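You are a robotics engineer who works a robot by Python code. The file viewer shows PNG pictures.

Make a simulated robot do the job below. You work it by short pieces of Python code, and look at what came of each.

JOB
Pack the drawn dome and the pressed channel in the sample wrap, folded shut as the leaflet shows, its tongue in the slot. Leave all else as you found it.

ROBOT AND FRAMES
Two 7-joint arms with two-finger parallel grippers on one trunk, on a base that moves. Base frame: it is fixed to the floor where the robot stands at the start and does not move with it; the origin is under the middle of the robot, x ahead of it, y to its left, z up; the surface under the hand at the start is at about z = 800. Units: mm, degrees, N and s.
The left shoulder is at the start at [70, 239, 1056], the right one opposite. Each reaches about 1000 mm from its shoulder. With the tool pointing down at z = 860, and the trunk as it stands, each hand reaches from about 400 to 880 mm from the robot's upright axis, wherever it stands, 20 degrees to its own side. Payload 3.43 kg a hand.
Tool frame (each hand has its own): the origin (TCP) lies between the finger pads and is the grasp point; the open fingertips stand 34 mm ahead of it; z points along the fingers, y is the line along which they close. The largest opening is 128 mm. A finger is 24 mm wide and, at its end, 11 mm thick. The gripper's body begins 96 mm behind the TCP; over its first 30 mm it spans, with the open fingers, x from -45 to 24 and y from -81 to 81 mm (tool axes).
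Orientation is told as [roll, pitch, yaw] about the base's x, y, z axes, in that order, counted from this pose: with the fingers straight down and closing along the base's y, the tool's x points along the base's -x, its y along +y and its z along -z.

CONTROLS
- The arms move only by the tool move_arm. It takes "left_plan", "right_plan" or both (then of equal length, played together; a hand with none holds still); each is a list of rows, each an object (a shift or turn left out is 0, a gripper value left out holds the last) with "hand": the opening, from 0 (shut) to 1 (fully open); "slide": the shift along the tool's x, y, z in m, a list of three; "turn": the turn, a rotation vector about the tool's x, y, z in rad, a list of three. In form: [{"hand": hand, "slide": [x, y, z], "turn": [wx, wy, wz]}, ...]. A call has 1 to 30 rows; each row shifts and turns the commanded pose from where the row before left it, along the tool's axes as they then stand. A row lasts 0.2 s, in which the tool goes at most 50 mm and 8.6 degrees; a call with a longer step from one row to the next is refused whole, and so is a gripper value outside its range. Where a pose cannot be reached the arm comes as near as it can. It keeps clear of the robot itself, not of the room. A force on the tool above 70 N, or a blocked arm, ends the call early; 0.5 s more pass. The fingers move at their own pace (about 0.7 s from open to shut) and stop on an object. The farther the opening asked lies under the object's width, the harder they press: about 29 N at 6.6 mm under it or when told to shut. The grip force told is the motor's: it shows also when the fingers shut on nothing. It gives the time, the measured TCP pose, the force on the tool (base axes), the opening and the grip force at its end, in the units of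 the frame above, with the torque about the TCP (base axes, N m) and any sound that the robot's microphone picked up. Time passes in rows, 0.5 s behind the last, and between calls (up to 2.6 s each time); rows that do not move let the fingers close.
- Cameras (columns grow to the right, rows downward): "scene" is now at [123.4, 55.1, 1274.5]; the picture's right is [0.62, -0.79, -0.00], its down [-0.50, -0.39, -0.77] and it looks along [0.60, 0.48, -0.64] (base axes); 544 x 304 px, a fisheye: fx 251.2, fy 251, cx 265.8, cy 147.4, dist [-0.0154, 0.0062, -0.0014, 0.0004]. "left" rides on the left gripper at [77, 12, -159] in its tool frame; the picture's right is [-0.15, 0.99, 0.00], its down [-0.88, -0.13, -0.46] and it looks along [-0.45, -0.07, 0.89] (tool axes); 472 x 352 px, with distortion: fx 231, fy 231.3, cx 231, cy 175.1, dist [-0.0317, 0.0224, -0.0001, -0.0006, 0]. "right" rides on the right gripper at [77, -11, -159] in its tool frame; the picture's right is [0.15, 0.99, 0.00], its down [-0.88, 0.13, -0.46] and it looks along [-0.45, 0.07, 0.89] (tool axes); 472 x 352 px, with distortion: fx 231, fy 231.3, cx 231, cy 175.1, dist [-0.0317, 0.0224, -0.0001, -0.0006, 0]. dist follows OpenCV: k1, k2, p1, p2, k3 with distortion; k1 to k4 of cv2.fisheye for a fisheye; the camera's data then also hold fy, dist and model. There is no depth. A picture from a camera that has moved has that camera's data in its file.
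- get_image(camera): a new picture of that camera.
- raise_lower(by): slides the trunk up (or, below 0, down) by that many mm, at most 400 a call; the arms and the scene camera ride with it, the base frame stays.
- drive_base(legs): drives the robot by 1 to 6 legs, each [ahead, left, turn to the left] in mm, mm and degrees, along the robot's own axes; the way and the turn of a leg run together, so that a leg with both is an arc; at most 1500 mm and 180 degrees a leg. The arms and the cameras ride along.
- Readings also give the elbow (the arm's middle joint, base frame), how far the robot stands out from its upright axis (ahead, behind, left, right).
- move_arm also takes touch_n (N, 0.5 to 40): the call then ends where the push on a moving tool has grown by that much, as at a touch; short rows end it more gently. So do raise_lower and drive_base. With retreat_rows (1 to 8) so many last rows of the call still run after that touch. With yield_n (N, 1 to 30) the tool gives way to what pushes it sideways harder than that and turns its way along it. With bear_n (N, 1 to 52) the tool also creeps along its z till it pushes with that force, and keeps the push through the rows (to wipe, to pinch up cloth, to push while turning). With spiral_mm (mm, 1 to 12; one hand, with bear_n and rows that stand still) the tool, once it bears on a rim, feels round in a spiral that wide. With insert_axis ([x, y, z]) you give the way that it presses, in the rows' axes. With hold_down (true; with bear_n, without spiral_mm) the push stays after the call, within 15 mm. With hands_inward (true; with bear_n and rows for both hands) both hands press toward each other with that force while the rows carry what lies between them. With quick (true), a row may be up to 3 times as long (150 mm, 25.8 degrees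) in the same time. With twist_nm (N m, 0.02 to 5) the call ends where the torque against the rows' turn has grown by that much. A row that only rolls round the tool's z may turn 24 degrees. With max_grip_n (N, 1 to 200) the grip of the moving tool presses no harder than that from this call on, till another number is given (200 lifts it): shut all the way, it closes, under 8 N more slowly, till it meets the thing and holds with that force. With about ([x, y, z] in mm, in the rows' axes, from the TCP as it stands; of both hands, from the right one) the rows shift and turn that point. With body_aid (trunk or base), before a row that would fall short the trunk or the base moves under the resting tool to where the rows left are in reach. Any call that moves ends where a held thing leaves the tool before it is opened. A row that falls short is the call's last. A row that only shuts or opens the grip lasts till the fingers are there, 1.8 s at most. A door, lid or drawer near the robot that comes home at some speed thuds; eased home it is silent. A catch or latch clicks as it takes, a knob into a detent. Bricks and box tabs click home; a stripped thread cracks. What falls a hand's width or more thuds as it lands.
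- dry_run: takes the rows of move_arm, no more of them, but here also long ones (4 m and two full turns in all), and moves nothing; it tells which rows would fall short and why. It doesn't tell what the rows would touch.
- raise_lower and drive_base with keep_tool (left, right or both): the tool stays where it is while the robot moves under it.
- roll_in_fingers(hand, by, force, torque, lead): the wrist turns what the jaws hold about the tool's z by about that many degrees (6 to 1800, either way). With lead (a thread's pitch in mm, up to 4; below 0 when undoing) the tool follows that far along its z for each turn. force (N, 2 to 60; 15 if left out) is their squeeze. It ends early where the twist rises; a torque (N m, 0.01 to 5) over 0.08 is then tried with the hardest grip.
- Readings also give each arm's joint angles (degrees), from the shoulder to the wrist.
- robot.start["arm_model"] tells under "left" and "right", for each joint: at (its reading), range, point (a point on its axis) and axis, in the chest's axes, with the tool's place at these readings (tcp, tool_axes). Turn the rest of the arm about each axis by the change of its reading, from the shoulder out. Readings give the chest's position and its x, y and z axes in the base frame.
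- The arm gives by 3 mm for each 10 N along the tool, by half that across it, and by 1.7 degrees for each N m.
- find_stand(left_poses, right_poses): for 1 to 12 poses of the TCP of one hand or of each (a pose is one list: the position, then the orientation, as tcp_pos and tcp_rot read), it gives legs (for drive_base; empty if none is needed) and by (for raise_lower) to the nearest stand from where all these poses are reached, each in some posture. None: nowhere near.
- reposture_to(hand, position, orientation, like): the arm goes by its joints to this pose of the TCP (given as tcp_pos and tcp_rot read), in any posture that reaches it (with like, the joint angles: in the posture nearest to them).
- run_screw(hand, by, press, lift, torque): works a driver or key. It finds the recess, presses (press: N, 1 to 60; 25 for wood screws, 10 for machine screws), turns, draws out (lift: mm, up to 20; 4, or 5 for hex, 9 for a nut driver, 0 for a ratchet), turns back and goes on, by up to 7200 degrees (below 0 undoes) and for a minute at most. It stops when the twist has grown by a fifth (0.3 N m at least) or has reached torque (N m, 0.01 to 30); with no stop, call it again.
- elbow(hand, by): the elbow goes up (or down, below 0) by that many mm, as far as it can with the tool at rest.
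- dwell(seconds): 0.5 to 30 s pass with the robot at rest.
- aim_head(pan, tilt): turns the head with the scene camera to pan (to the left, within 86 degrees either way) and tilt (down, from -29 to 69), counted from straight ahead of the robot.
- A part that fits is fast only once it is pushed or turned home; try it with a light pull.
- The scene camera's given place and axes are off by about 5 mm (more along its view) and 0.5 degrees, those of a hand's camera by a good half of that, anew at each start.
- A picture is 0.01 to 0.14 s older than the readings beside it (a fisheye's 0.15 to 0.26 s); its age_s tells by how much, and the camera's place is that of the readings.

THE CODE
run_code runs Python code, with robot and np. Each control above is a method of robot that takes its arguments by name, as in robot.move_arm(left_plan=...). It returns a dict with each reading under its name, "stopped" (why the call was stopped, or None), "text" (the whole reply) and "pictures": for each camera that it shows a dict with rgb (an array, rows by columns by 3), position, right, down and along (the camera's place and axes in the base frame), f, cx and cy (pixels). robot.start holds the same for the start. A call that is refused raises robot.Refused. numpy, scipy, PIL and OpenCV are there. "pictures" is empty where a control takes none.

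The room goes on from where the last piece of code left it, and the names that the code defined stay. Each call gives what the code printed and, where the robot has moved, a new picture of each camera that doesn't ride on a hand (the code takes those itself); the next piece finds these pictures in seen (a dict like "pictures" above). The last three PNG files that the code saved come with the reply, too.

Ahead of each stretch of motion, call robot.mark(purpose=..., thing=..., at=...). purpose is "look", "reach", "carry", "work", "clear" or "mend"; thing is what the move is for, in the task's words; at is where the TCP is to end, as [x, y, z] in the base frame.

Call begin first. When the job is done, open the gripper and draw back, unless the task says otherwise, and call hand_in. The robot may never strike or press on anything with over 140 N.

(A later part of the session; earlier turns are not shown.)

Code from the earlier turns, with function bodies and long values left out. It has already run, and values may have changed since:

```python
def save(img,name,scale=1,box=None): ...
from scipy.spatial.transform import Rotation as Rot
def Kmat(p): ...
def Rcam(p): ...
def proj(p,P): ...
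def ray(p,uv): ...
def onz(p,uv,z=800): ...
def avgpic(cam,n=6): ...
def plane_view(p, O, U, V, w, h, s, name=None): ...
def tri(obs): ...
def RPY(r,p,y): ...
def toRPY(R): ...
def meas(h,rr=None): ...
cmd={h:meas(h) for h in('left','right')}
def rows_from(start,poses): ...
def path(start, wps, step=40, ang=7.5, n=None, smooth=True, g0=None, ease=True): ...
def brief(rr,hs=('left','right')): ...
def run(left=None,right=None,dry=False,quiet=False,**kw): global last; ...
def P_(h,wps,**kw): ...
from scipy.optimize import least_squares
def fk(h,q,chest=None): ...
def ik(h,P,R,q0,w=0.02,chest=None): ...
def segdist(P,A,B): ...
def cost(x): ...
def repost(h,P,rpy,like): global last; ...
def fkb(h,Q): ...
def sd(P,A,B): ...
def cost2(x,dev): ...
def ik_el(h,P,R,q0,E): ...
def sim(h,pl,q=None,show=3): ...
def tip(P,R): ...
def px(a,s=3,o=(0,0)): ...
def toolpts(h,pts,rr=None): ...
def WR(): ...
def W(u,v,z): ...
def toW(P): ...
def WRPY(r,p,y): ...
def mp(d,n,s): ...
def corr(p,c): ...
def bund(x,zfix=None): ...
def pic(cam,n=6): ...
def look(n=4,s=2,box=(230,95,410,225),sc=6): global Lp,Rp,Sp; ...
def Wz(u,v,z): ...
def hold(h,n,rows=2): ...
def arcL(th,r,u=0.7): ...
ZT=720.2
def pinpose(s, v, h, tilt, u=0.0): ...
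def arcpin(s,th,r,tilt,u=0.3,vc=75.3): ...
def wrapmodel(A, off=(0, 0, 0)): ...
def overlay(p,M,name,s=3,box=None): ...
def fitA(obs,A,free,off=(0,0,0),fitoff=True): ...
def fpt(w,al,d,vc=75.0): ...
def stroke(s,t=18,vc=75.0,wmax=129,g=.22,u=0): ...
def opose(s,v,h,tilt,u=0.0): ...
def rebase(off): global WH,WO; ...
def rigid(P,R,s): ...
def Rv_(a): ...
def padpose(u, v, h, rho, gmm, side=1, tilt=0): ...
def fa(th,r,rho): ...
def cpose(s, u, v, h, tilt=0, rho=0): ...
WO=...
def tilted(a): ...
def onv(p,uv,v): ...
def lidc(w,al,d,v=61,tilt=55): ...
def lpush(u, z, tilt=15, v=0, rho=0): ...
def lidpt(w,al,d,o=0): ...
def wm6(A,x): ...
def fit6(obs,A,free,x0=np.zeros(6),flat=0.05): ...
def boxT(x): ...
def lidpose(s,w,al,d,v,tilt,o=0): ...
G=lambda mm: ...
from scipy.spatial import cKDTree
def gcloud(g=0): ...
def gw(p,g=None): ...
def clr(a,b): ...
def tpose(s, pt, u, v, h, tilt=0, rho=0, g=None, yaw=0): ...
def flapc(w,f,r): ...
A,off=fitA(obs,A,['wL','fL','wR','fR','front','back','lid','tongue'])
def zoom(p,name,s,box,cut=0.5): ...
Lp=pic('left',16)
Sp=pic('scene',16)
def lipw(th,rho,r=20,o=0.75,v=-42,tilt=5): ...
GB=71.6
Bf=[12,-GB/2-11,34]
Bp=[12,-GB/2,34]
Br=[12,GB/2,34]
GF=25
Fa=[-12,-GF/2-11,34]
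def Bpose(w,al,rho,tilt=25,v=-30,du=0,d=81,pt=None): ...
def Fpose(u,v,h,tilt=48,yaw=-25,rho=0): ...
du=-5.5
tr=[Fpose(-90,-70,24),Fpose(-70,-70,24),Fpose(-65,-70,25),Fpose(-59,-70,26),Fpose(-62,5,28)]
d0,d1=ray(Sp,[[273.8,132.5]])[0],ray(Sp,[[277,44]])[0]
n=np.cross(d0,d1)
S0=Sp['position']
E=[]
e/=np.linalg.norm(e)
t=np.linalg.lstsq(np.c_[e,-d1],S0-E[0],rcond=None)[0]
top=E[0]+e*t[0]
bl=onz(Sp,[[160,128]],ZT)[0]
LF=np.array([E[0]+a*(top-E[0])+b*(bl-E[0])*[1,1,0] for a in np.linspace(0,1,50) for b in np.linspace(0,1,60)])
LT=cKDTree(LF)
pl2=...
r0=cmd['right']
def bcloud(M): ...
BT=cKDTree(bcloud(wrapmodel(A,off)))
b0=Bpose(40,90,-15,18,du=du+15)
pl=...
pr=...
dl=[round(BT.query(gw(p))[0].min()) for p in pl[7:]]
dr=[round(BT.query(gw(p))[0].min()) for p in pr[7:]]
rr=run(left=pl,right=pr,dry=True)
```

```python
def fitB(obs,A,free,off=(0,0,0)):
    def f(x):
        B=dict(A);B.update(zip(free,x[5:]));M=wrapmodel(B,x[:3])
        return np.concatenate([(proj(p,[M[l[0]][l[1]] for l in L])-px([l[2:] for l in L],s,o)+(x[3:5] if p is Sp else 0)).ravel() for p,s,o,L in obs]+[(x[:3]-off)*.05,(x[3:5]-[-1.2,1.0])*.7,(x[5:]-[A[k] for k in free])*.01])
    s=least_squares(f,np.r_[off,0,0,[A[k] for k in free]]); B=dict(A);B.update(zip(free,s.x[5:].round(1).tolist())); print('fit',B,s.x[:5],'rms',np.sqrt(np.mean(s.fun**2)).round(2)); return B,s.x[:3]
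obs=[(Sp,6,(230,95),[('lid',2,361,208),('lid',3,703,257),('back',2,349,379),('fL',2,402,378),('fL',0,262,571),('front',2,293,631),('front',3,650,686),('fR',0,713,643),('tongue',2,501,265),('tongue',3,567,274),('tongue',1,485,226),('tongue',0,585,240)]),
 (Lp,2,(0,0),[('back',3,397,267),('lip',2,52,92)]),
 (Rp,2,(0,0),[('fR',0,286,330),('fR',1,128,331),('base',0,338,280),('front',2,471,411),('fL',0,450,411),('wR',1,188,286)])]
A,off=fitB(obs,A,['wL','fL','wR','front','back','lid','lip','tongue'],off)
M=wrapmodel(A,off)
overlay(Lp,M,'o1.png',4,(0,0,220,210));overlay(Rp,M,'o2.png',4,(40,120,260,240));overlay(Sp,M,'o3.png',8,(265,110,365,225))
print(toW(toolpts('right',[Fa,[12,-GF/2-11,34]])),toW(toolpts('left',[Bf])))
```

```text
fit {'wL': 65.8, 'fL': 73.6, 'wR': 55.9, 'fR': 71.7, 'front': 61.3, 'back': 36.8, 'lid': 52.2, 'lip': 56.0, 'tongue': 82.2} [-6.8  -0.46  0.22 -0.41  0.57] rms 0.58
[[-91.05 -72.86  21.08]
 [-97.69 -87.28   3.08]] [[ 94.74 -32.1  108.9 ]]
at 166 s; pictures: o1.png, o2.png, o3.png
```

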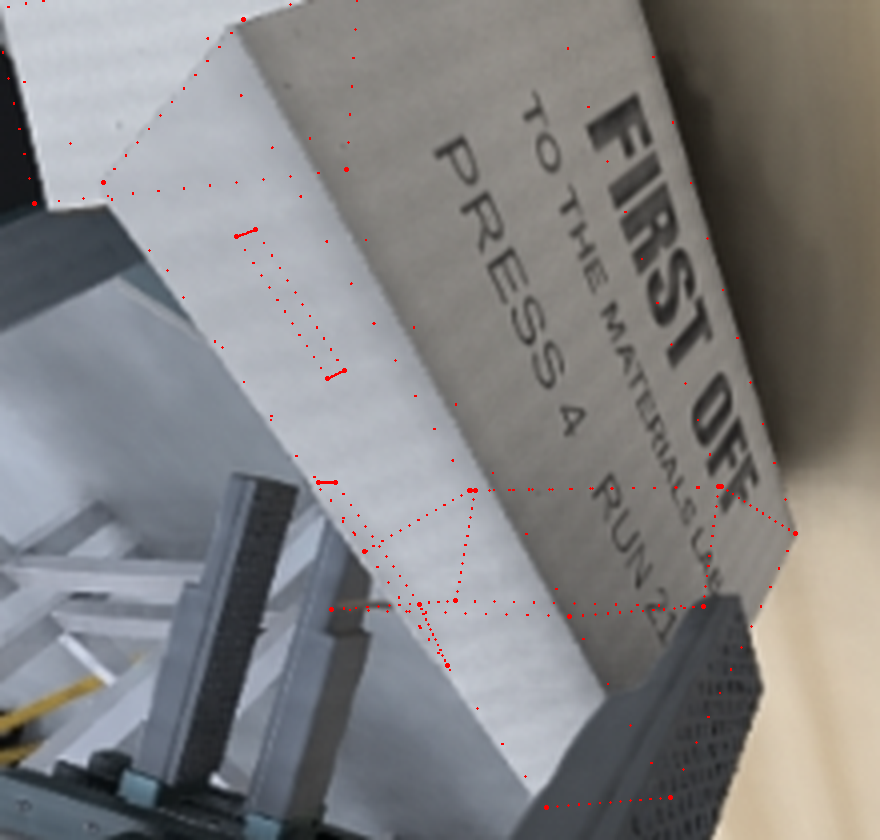

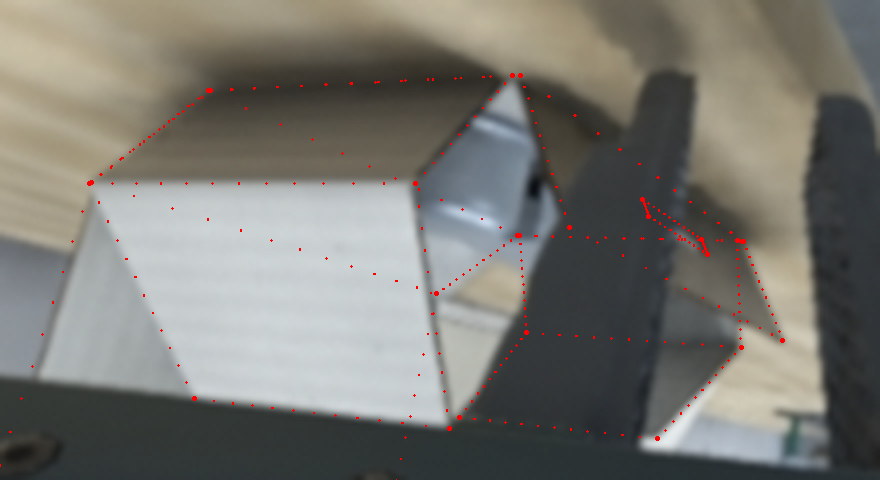

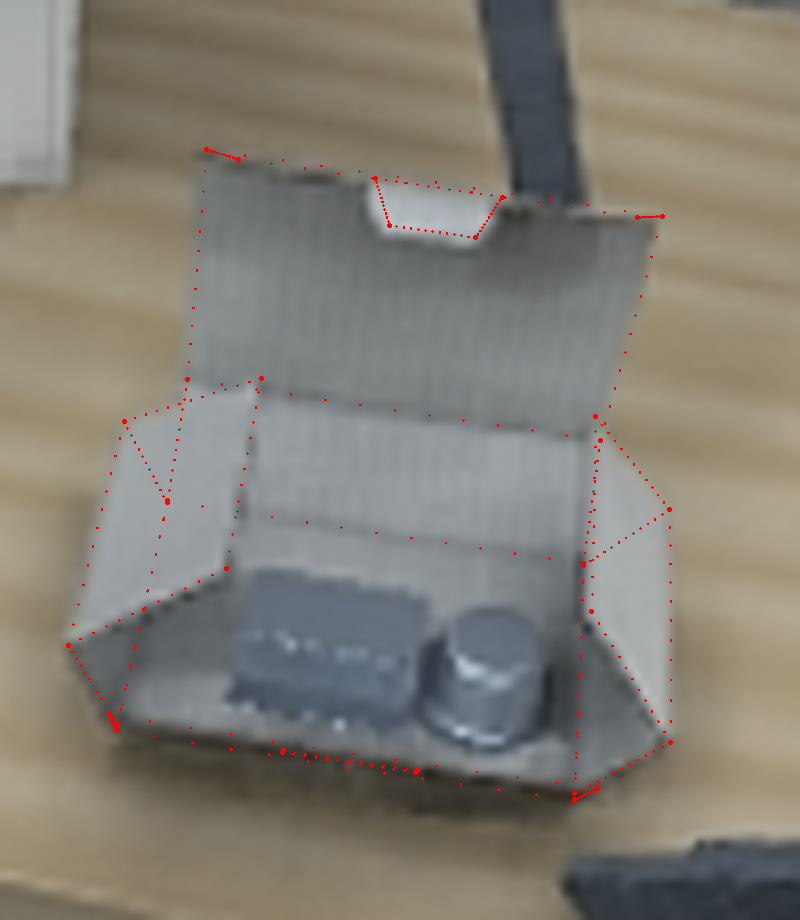

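```python
rebase(off); off=np.zeros(3)
cmd['left']=meas('left');cmd['right']=meas('right')
def Fw(phi,du=0,r=26,v=-67,**k):
    t=np.radians(phi); return Fpose(-52.2-r*np.cos(t)-0.75+du,v,0.75+r*np.sin(t),**k)
pl=[Bpose(37,89,-15,18,du=10),Bpose(37,89,-15,18,du=3)]+[Bpose(w,a,r,18) for w,a,r in((39,94,-16),(42,101,-17),(46,109,-19),(50,118,-21),(54,127,-23),(57,134,-25),(59,139,-27),(60,142,-28))]
pr=[Fw(61,-12),Fw(61,-3),Fw(62),Fw(64),Fw(66),Fw(68),Fw(70),Fw(71),Fw(72),Fw(72)]
robot.mark(purpose='work',thing='lid and front wall of the sample wrap',at=[float(x) for x in pl[-1][0]])
run(left=pl,right=pr)
look()
```

```text
WO [628.48 345.54 721.67] WH 10.379002011227012
t 168.9 stopped: None
  left [700.5, 330.1, 822.5] [-29.3, -16.0, -70.7] F [0.9, -0.1, 1.2] T [-0.02, 0.06, -0.03] w 72.0 0.1 err [-0.41  2.72  2.44] q [80.7, 9.7, -75.2, 59.9, 108.4, -98.4, -31.5]
  right [548.9, 243.5, 759.4] [-0.2, -47.9, 75.6] F [-0.6, -1.0, -0.8] T [-0.01, 0.01, 0.0] w 24.8 0.1 err [-0.52  1.14 -0.11] q [54.4, 53.9, -72.7, 135.4, 56.2, -48.8, 14.1]
  > left joints allow a turn about the tool's z of: [140.0, -220.0]
  > right joints allow a turn about the tool's z of: [200.0, -270.0]
at 169 s; pictures: scene, lh.png, rh.png, s.png
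```

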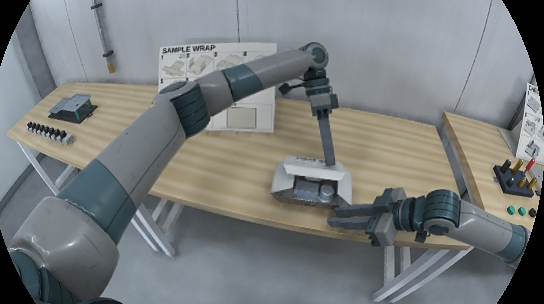

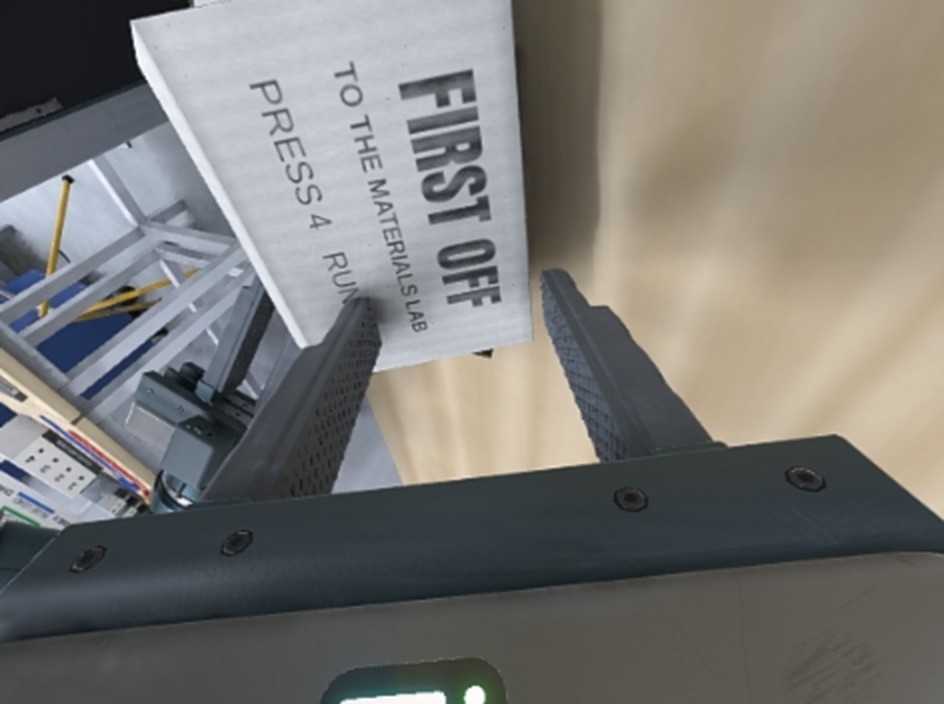

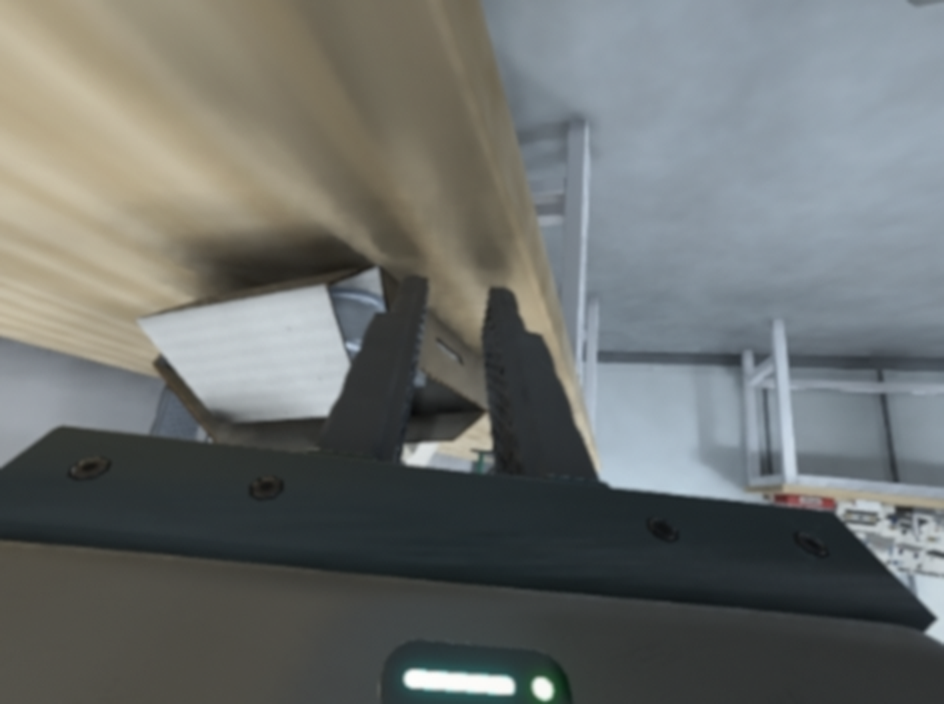

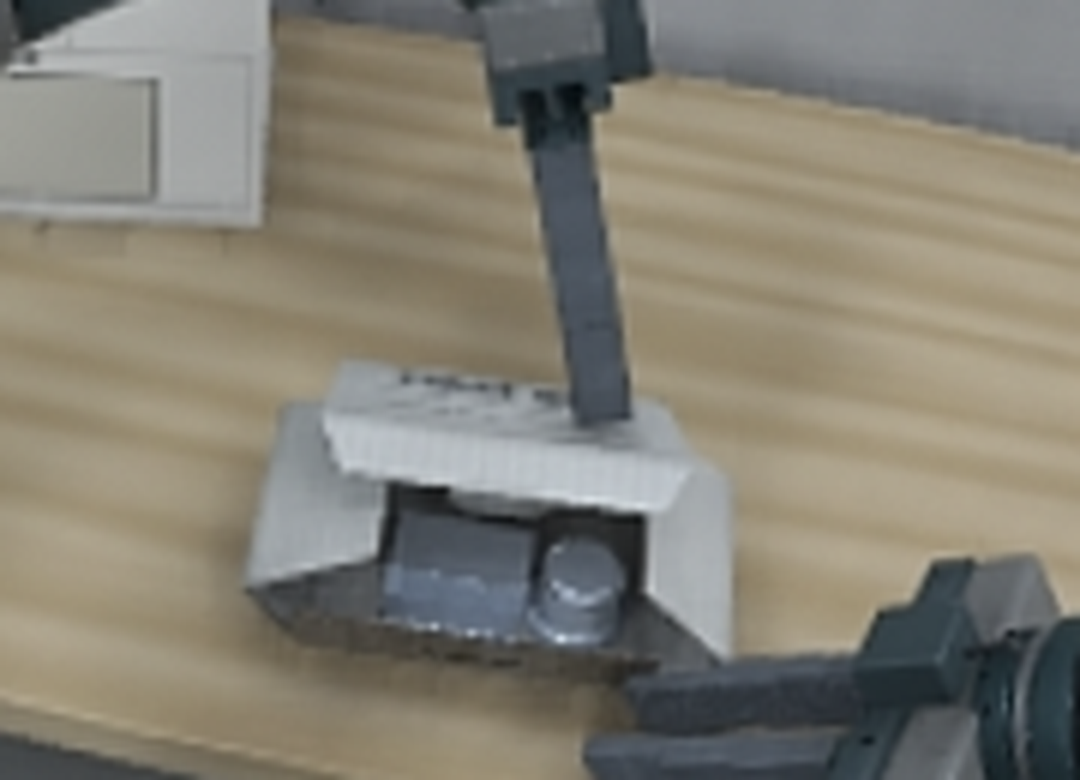

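```python
def wmC(A,x):
    # x: du,dv,yaw,pitch(rear up),roll(left up),dz ; pivot at the floor's front edge
    M=wrapmodel(A); R=Rot.from_euler('xyz',[x[4],-x[3],x[2]],degrees=True).as_matrix(); c=np.array([-52.2,0,0])
    return {k:WO+((toW(v)-c)@R.T+c+[x[0],x[1],x[5]])@WR().T for k,v in M.items()}
def fitC(obs,A,free,x0=np.zeros(6),wt=(.05,.05,.05,.05,.3,.7)):
    def f(x):
        B=dict(A);B.update(zip(free,x[8:]));M=wmC(B,x[:6])
        return np.concatenate([(proj(p,[M[l[0]][l[1]] for l in L])-px([l[2:] for l in L],s,o)+(x[6:8] if p is Sp else 0)).ravel() for p,s,o,L in obs]+[(x[:6]-x0)*wt,(x[6:8]-[-.6,.7])*1.,(x[8:]-[A[k] for k in free])*.01])
    s=least_squares(f,np.r_[x0,0,0,[A[k] for k in free]]); B=dict(A);B.update(zip(free,s.x[8:].round(1).tolist())); print('fit',B,s.x[:8],'rms',np.sqrt(np.mean(s.fun**2)).round(2)); return B,s.x[:6]
A.update(back=50,lid=75)
obs=[(Sp,6,(230,95),[('lid',2,322,413),('lid',3,696,464),('back',2,343,361),('back',3,660,399),('lip',2,340,471),('lip',3,668,516),('fL',0,246,586),('fL',1,286,405),('fL',3,376,560),('fR',3,646,591),('fR',0,733,664),('fR',1,727,472),('base',3,305,643)]),
 (Lp,2,(0,0),[('back',3,532,340),('lid',2,130,22),('lip',2,135,58)]),
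 (Rp,2,(0,0),[('fR',0,327,284),('fR',1,138,321),('fR',2,216,421),('base',0,379,266),('front',2,487,410)])]
A,x6=fitC(obs,A,['wL','fL','wR','fR','front','back','lid','lip'])
M=wmC(A,x6)
overlay(Lp,M,'o1.png',2);overlay(Rp,M,'o2.png',4,(40,120,260,240));overlay(Sp,M,'o3.png',8,(260,130,370,225))
print(toW(toolpts('right',[Fa])),toW(toolpts('left',[Bf,Br])));print({k:toW(M[k]).round(0).tolist() for k in('base','back','lid','fL','fR','front')})
```

```text
fit {'wL': 56.3, 'fL': 98.1, 'wR': 38.1, 'fR': 101.7, 'front': 83.5, 'back': 47.8, 'lid': 93.3, 'lip': 54.3, 'tongue': 82.2} [-1.57 -0.28  0.83  6.53  0.13 -1.11 -0.28  0.16] rms 0.75
[[-61.3  -65.78  23.89]] [[  9.8  -27.51  91.04]
 [ 82.69 -27.35  52.18]]
{'base': [[-52.0, -76.0, -1.0], [50.0, -75.0, 10.0], [47.0, 77.0, 11.0], [-55.0, 76.0, -1.0]], 'back': [[50.0, -75.0, 10.0], [47.0, 77.0, 11.0], [73.0, 77.0, 47.0], [76.0, -74.0, 47.0]], 'lid': [[76.0, -74.0, 47.0], [73.0, 77.0, 47.0], [-15.0, 76.0, 103.0], [-13.0, -76.0, 103.0]], 'fL': [[-57.0, 99.0, 34.0], [42.0, 101.0, 46.0], [31.0, 46.0, 70.0], [-50.0, 45.0, 61.0]], 'fR': [[-53.0, -110.0, 25.0], [46.0, -108.0, 36.0], [33.0, -62.0, 74.0], [-49.0, -64.0, 65.0]], 'front': [[-53.0, -76.0, -1.0], [-55.0, 76.0, -1.0], [-64.0, 75.0, 40.0], [-62.0, -77.0, 40.0]]}
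at 169 s; pictures: o1.png, o2.png, o3.png
```

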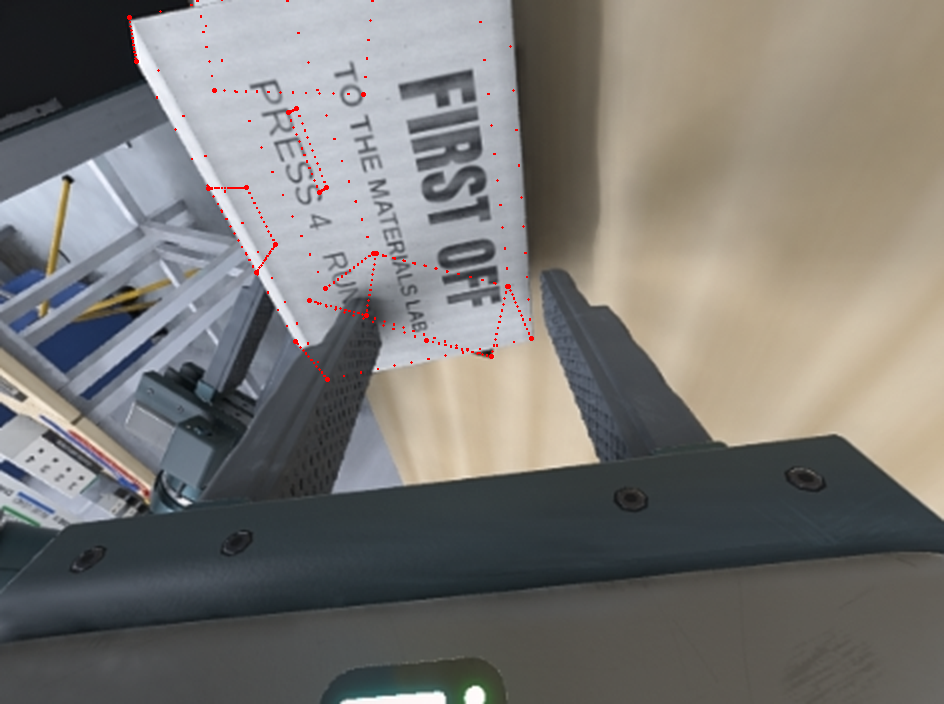

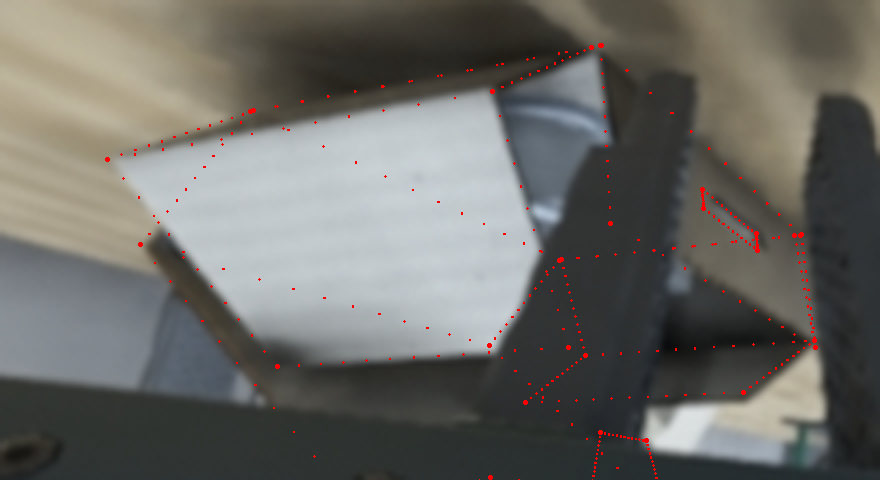

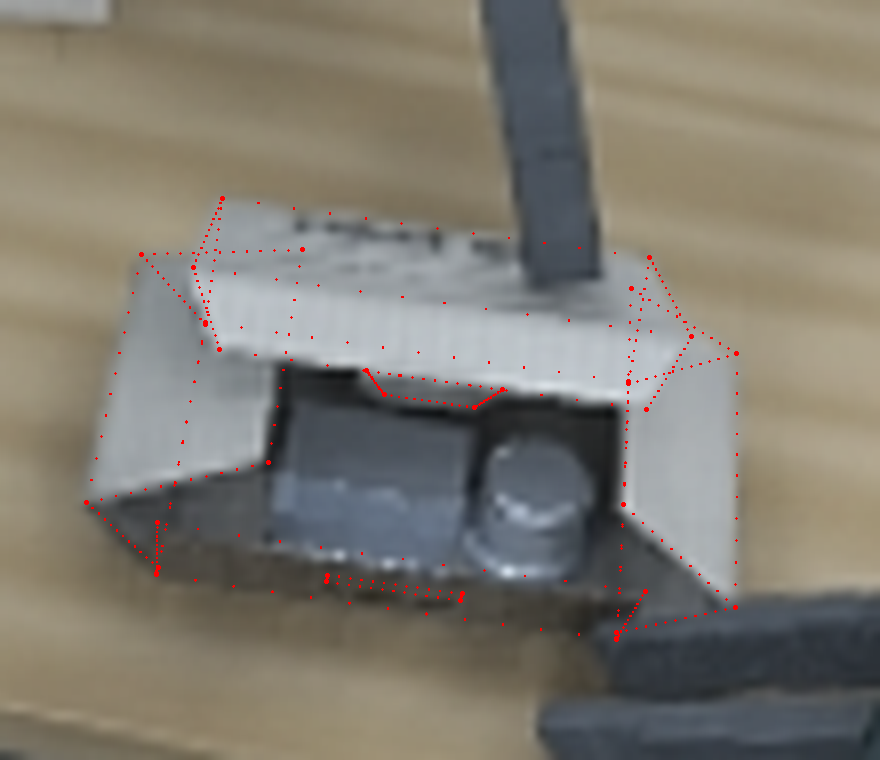

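```python
cmd['left']=meas('left');cmd['right']=meas('right')
def Bv(w,al,r=29,dz=0,du=0,v=-27.5,tilt=18):
    t=np.radians(w);a=np.radians(al)
    u,z=50.7+r*np.cos(t)+.75*np.sin(t),.75+r*np.sin(t)-.75*np.cos(t)
    gam=np.degrees(np.arcsin(((44.8-r)*np.sin(a-t)+.75)/GB))
    return tpose(1,Br,u+du,v,z+dz,tilt,-(180-al+gam),GB)
pl=[tpose(1,Bf,10,-27.5,91,18,-33,GB),tpose(1,Bf,9.5,-27.5,89,18,-38.5,GB),tpose(1,Bf,8,-27.5,86.5,18,-42.5,GB),Bv(61,151,dz=1.5),Bv(68,153),Bv(75,155),Bv(82,157),Bv(87,159),Bv(89,160)]
pr=[Fw(f) for f in(72,72,73,75,77,80,82,84,85)]
print(np.array([np.r_[toW(p[0]+p[1]@Bp),toW(p[0]+p[1]@Br)] for p in pl]).round(0),[round(LT.query(gw(p))[0].min()) for p in pl])
rr=run(left=pl,right=pr,dry=True)
if 'every row is in reach' in rr['text']:
    robot.mark(purpose='work',thing='back wall and front wall of the sample wrap',at=[float(x) for x in pl[-1][0]])
    run(left=pl,right=pr)
    look()
```

```text
[[ 19. -28.  84.  79. -28.  45.]
 [ 18. -27.  81.  74. -27.  36.]
 [ 16. -28.  78.  69. -28.  29.]
 [ 13. -28.  74.  65. -28.  26.]
 [  8. -27.  72.  62. -28.  26.]
 [  3. -27.  71.  59. -27.  27.]
 [ -3. -28.  70.  55. -28.  28.]
 [ -7. -28.  68.  53. -28.  28.]
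 [ -8. -28.  67.  52. -27.  28.]] [125, 98, 82, 83, 94, 106, 120, 133, 140]
every row is in reach
t 171.3 stopped: None
  left [673.8, 324.3, 798.4] [-33.7, -14.9, -70.0] F [2.4, 0.4, 1.2] T [0.02, -0.03, 0.03] w 72.1 1.3 err [-0.39 -0.73 -1.2 ] q [77.8, 10.4, -76.0, 62.2, 110.4, -98.5, -29.6]
  right [555.9, 242.5, 760.1] [0.0, -47.9, 75.5] F [-0.7, -0.9, 0.3] T [-0.01, 0.03, 0.06] w 24.8 0.0 err [ 0.81 -0.9  -0.58] q [54.7, 54.0, -72.8, 134.4, 57.4, -48.1, 12.9]
  > left joints allow a turn about the tool's z of: [140.0, -220.0]
  > right joints allow a turn about the tool's z of: [200.0, -270.0]
at 171 s; pictures: scene, lh.png, rh.png, s.png
```

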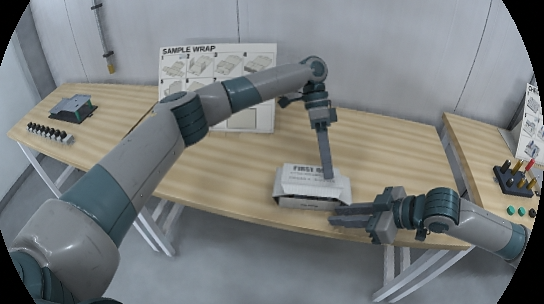

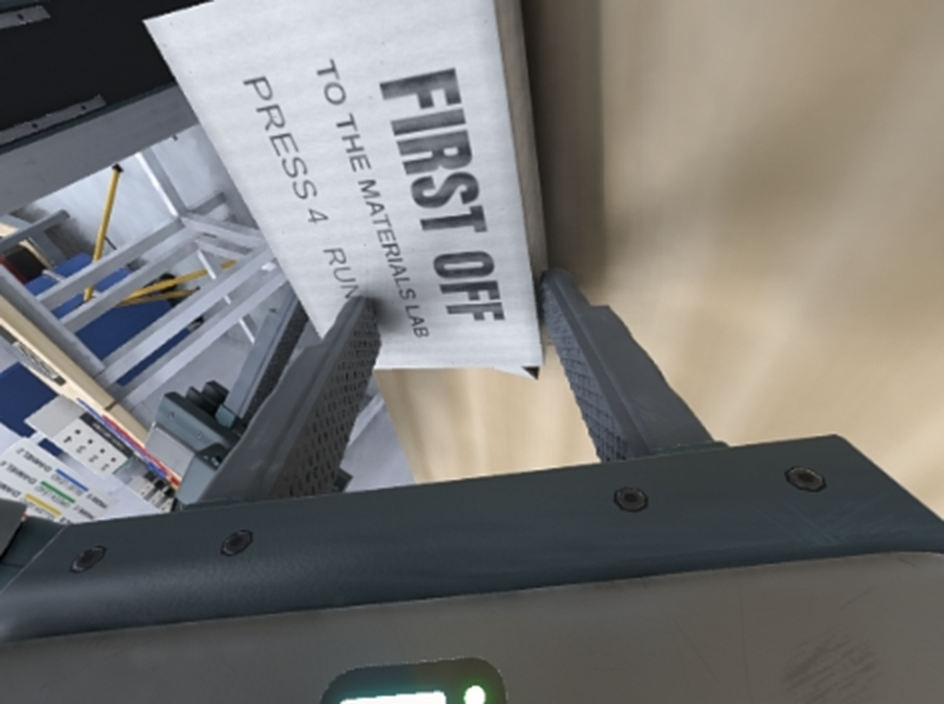

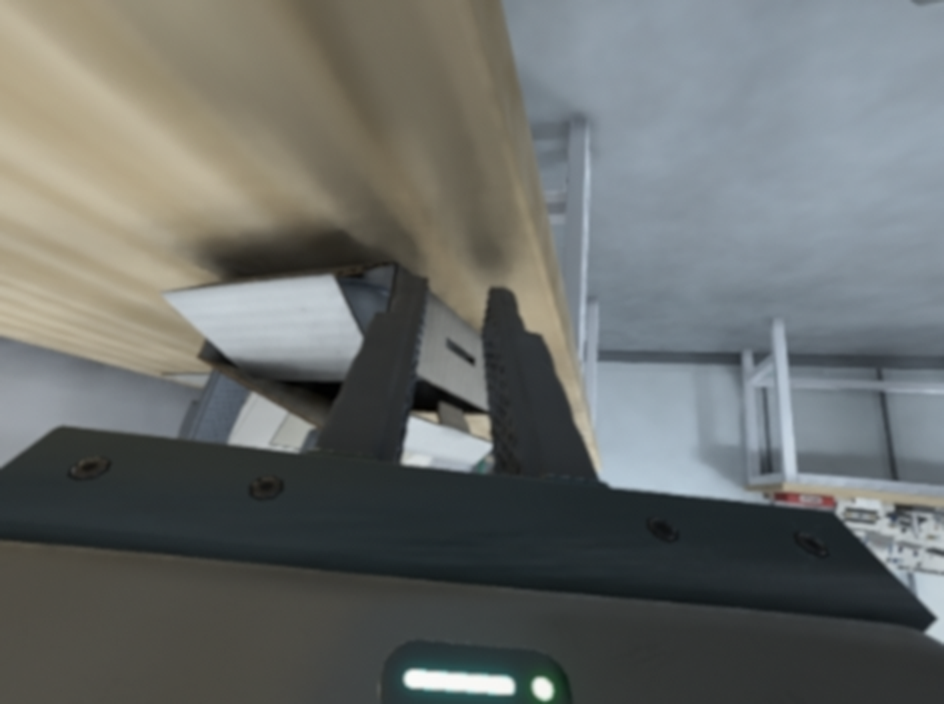

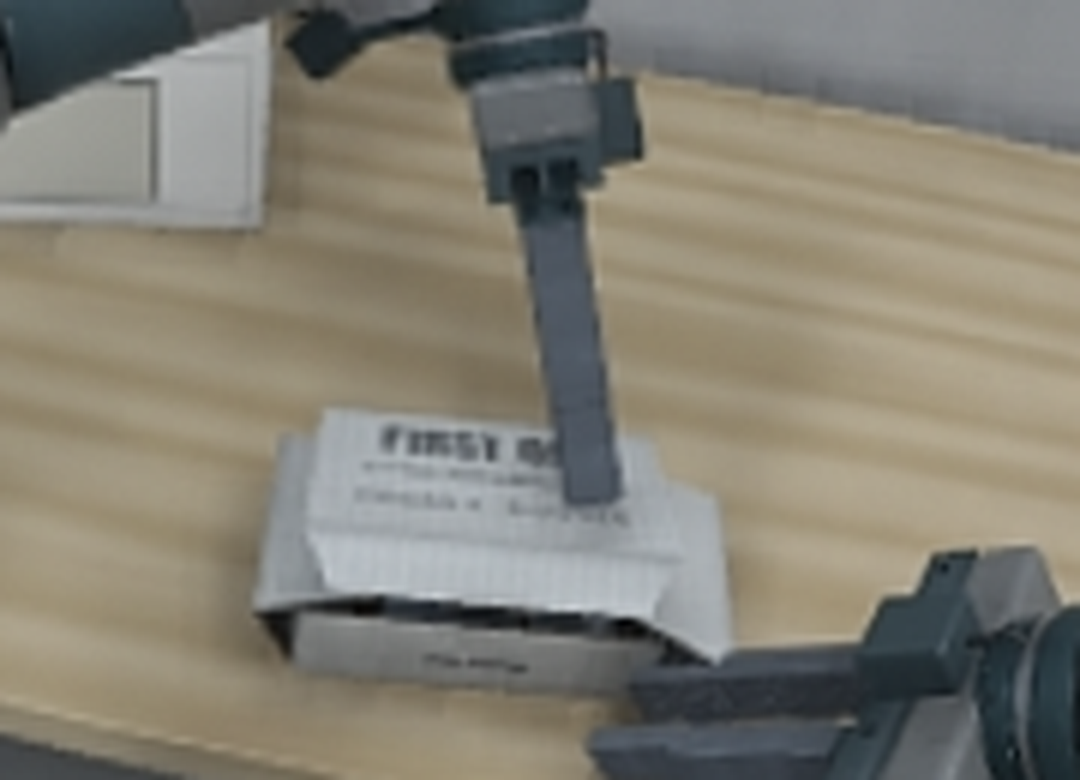

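```python
Lp,Rp,Sp=pic('left',8),pic('right',12),pic('scene',12)
zoom(Rp,'rh.png',6,(75,115,255,245),0.1); zoom(Sp,'s.png',11,(268,155,358,215),0.1)
```

```text
at 171 s; pictures: rh.png, s.png
```

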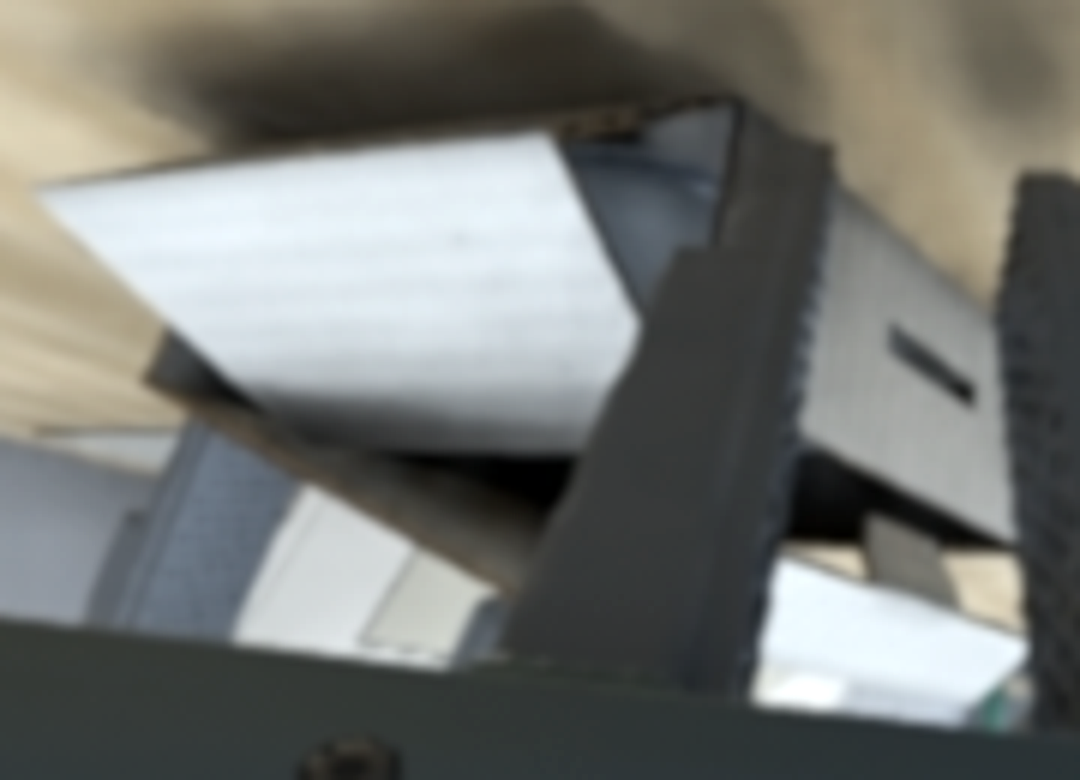

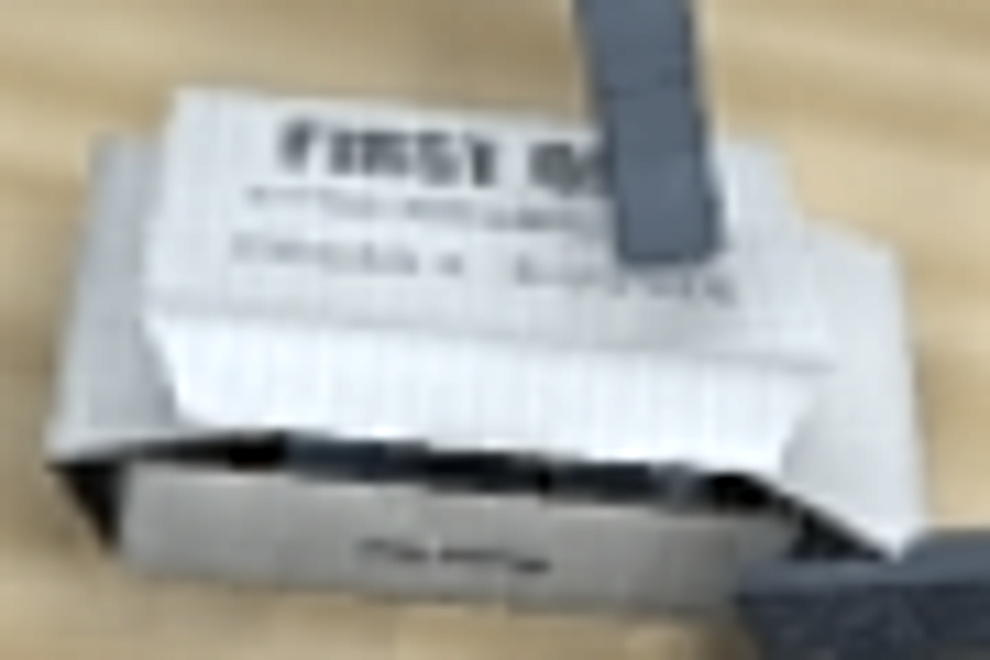

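```python
A.update(back=82,lid=75,front=95)
obs=[(Sp,11,(268,155),[('back',2,178,88),('back',3,785,150),('lid',2,142,305),('lid',3,832,366),('lip',2,183,424),('lip',3,778,478),('front',2,128,460),('base',3,117,565),('fL',0,44,458),('fL',1,97,135),('fR',1,893,248),('front',3,795,515)]),
 (Lp,2,(0,0),[('back',3,543,366),('lid',2,144,21),('fR',1,538,380)]),
 (Rp,6,(75,115),[('fR',1,35,190),('fR',0,552,132),('base',0,738,98),('back',3,143,378),('slot',0,895,322),('slot',3,886,350),('slot',1,978,380),('slot',2,973,410),('tongue',3,872,510),('tongue',2,935,540),('tongue',0,866,582),('tongue',1,962,612)])]
A,x6=fitC(obs,A,['wL','wR','front','back','lid','lip','tongue'])
A.update(fL=163-A['wL'],fR=156-A['wR'])
M=wmC(A,x6)
overlay(Lp,M,'o1.png',2);overlay(Rp,M,'o2.png',6,(75,115,255,245));overlay(Sp,M,'o3.png',11,(268,155,358,215))
print(toW(toolpts('right',[Fa])),toW(toolpts('left',[Bp,Br])));print({k:toW(M[k]).round(1).tolist() for k in('base','back','lid','front','tongue','slot')})
for dl in(0,4,8,12,16,20):
    B=dict(A);B['lid']+=dl;print(dl,toW(wmC(B,x6)['tongue'][2:].mean(0)))
```

```text
fit {'wL': 64.1, 'fL': 98.1, 'wR': 32.6, 'fR': 101.7, 'front': 90.3, 'back': 72.3, 'lid': 88.4, 'lip': 56.4, 'tongue': 71.5} [-10.38  -1.14   4.55  -0.09   0.29   0.48  -0.15   0.58] rms 0.44
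[[-54.64 -67.98  24.54]] [[ -8.79 -27.89  65.5 ]
 [ 51.65 -28.    27.11]]
{'base': [[-56.3, -76.9, 0.1], [46.0, -68.7, -0.1], [34.0, 82.8, 0.7], [-68.4, 74.6, 0.9]], 'back': [[46.0, -68.7, -0.1], [34.0, 82.8, 0.7], [47.6, 83.7, 43.4], [59.7, -67.9, 42.6]], 'lid': [[59.7, -67.9, 42.6], [47.6, 83.7, 43.4], [-50.7, 75.7, 78.1], [-38.7, -75.9, 77.3]], 'front': [[-56.5, -76.9, 0.1], [-68.6, 74.6, 0.9], [-68.3, 74.4, 43.4], [-56.2, -77.1, 42.6]], 'tongue': [[-62.7, -21.8, 62.8], [-65.9, 18.6, 63.0], [-61.0, 12.6, 49.8], [-58.8, -14.9, 49.6]], 'slot': [[-60.8, -22.6, 16.2], [-64.2, 20.2, 16.4], [-64.1, 20.2, 22.0], [-60.7, -22.7, 21.8]]}
0 [-59.88  -1.17  49.72]
4 [-60.08  -1.15  41.76]
8 [-59.72  -1.08  33.8 ]
12 [-58.81  -0.97  25.89]
16 [-57.35  -0.81  18.06]
20 [-55.35  -0.62  10.36]
at 171 s; pictures: o1.png, o2.png, o3.png
```

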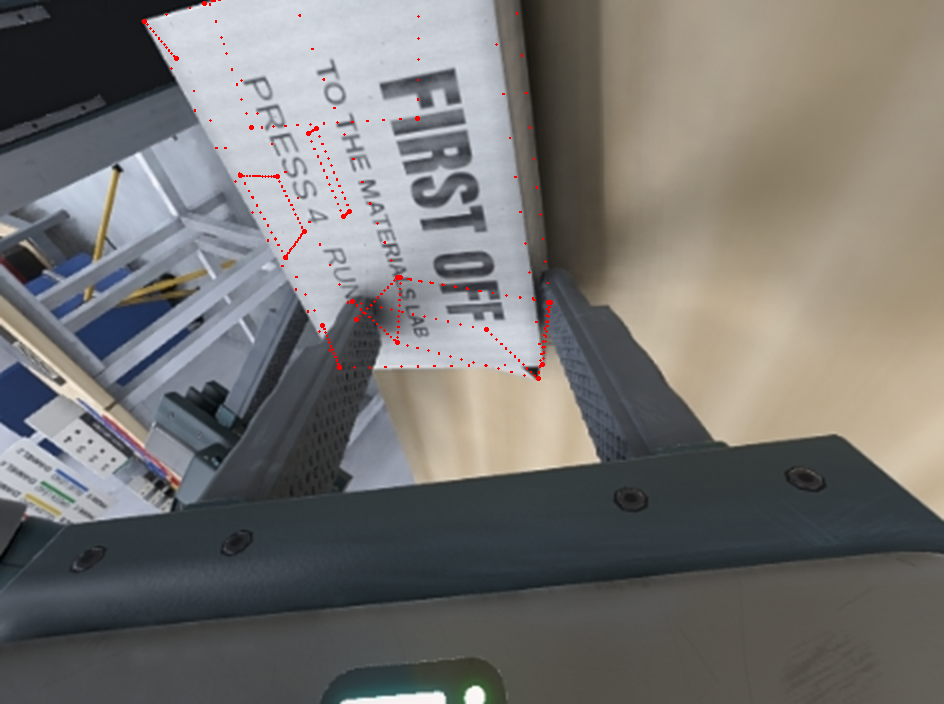

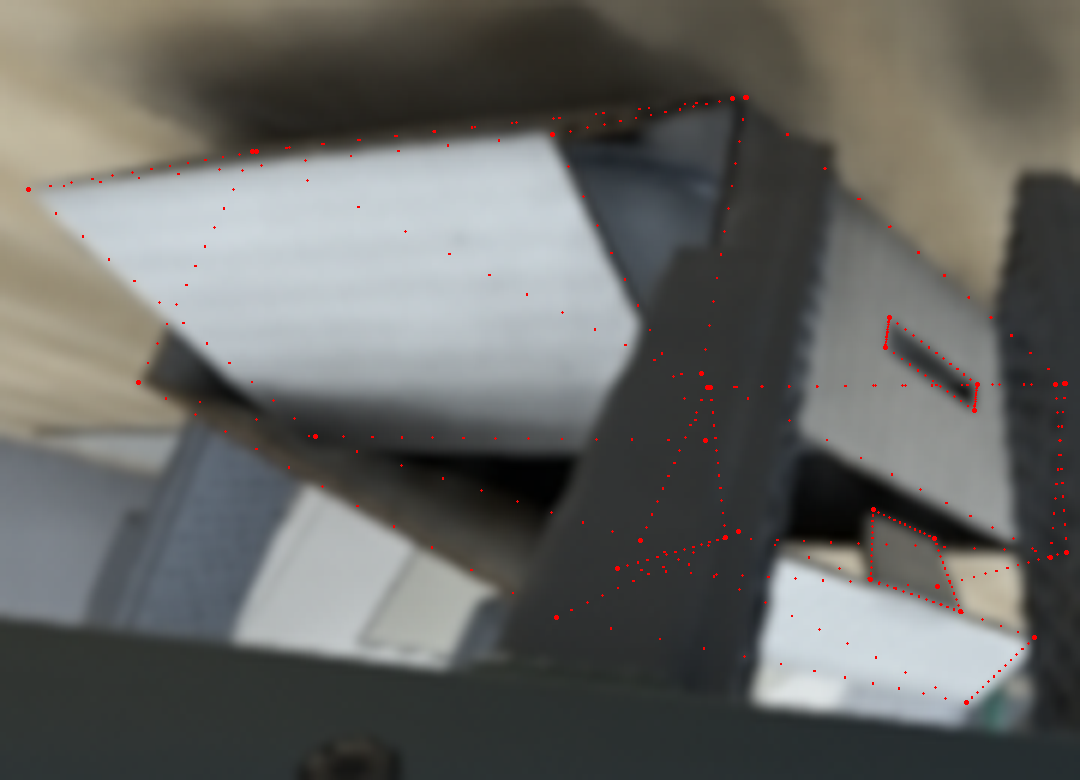

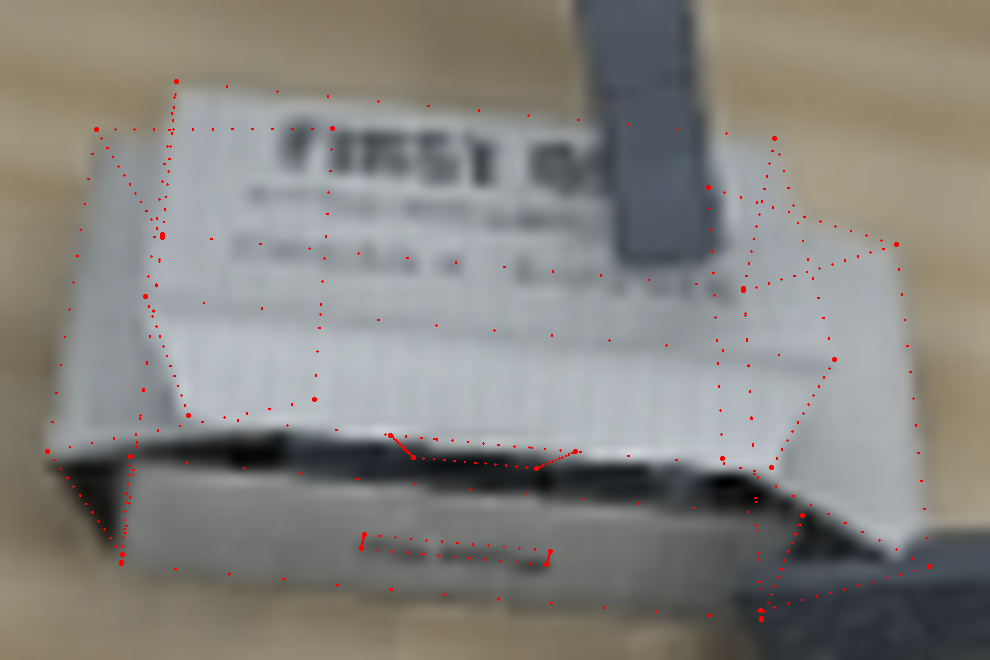

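```python
cmd['left']=meas('left');cmd['right']=meas('right')
def Bq(u,v,z,al): return tpose(1,Br,u,v,z+1.47,18,-(180-al+13.1),GB)
def Fq(u,v,z,**k): return Fpose(u,v,z+1.47,**k)
pl=[Bq(50.5,-29.5,27.3,160),Bq(48.8,-32,27.6,160),Bq(47.5,-33.5,27.8,161),Bq(47.2,-34,27.9,163.5),Bq(47.2,-34,27.9,167),Bq(47.2,-34,27.9,170)]
pr=[Fq(-53.7,-68,24.5),Fq(-52.3,-68,24.5),Fq(-51.3,-68,24.5)]
robot.mark(purpose='work',thing='lid of the sample wrap',at=[float(x) for x in pl[-1][0]])
run(left=pl,right=pr)
look(8);zoom(Rp,'rh.png',6,(75,115,255,245),0.1); zoom(Sp,'s.png',11,(268,155,358,215),0.1)
```

```text
t 173.2 stopped: None
  left [664.2, 316.5, 795.9] [-24.5, -16.8, -72.1] F [2.2, 1.1, 0.5] T [0.04, -0.05, 0.05] w 72.3 1.0 err [ 1.48  0.18 -0.87] q [77.6, 14.3, -76.1, 75.4, 104.2, -91.2, -24.1]
  right [559.9, 242.9, 760.4] [0.1, -47.9, 75.6] F [-2.1, -0.5, -0.7] T [-0.01, 0.03, 0.04] w 24.8 0.0 err [ 0.77 -0.22  0.4 ] q [55.0, 53.8, -72.8, 133.8, 57.9, -48.1, 12.5]
  > left joints allow a turn about the tool's z of: [140.0, -220.0]
  > right joints allow a turn about the tool's z of: [200.0, -270.0]
at 173 s; pictures: scene, lh.png, rh.png, s.png
```

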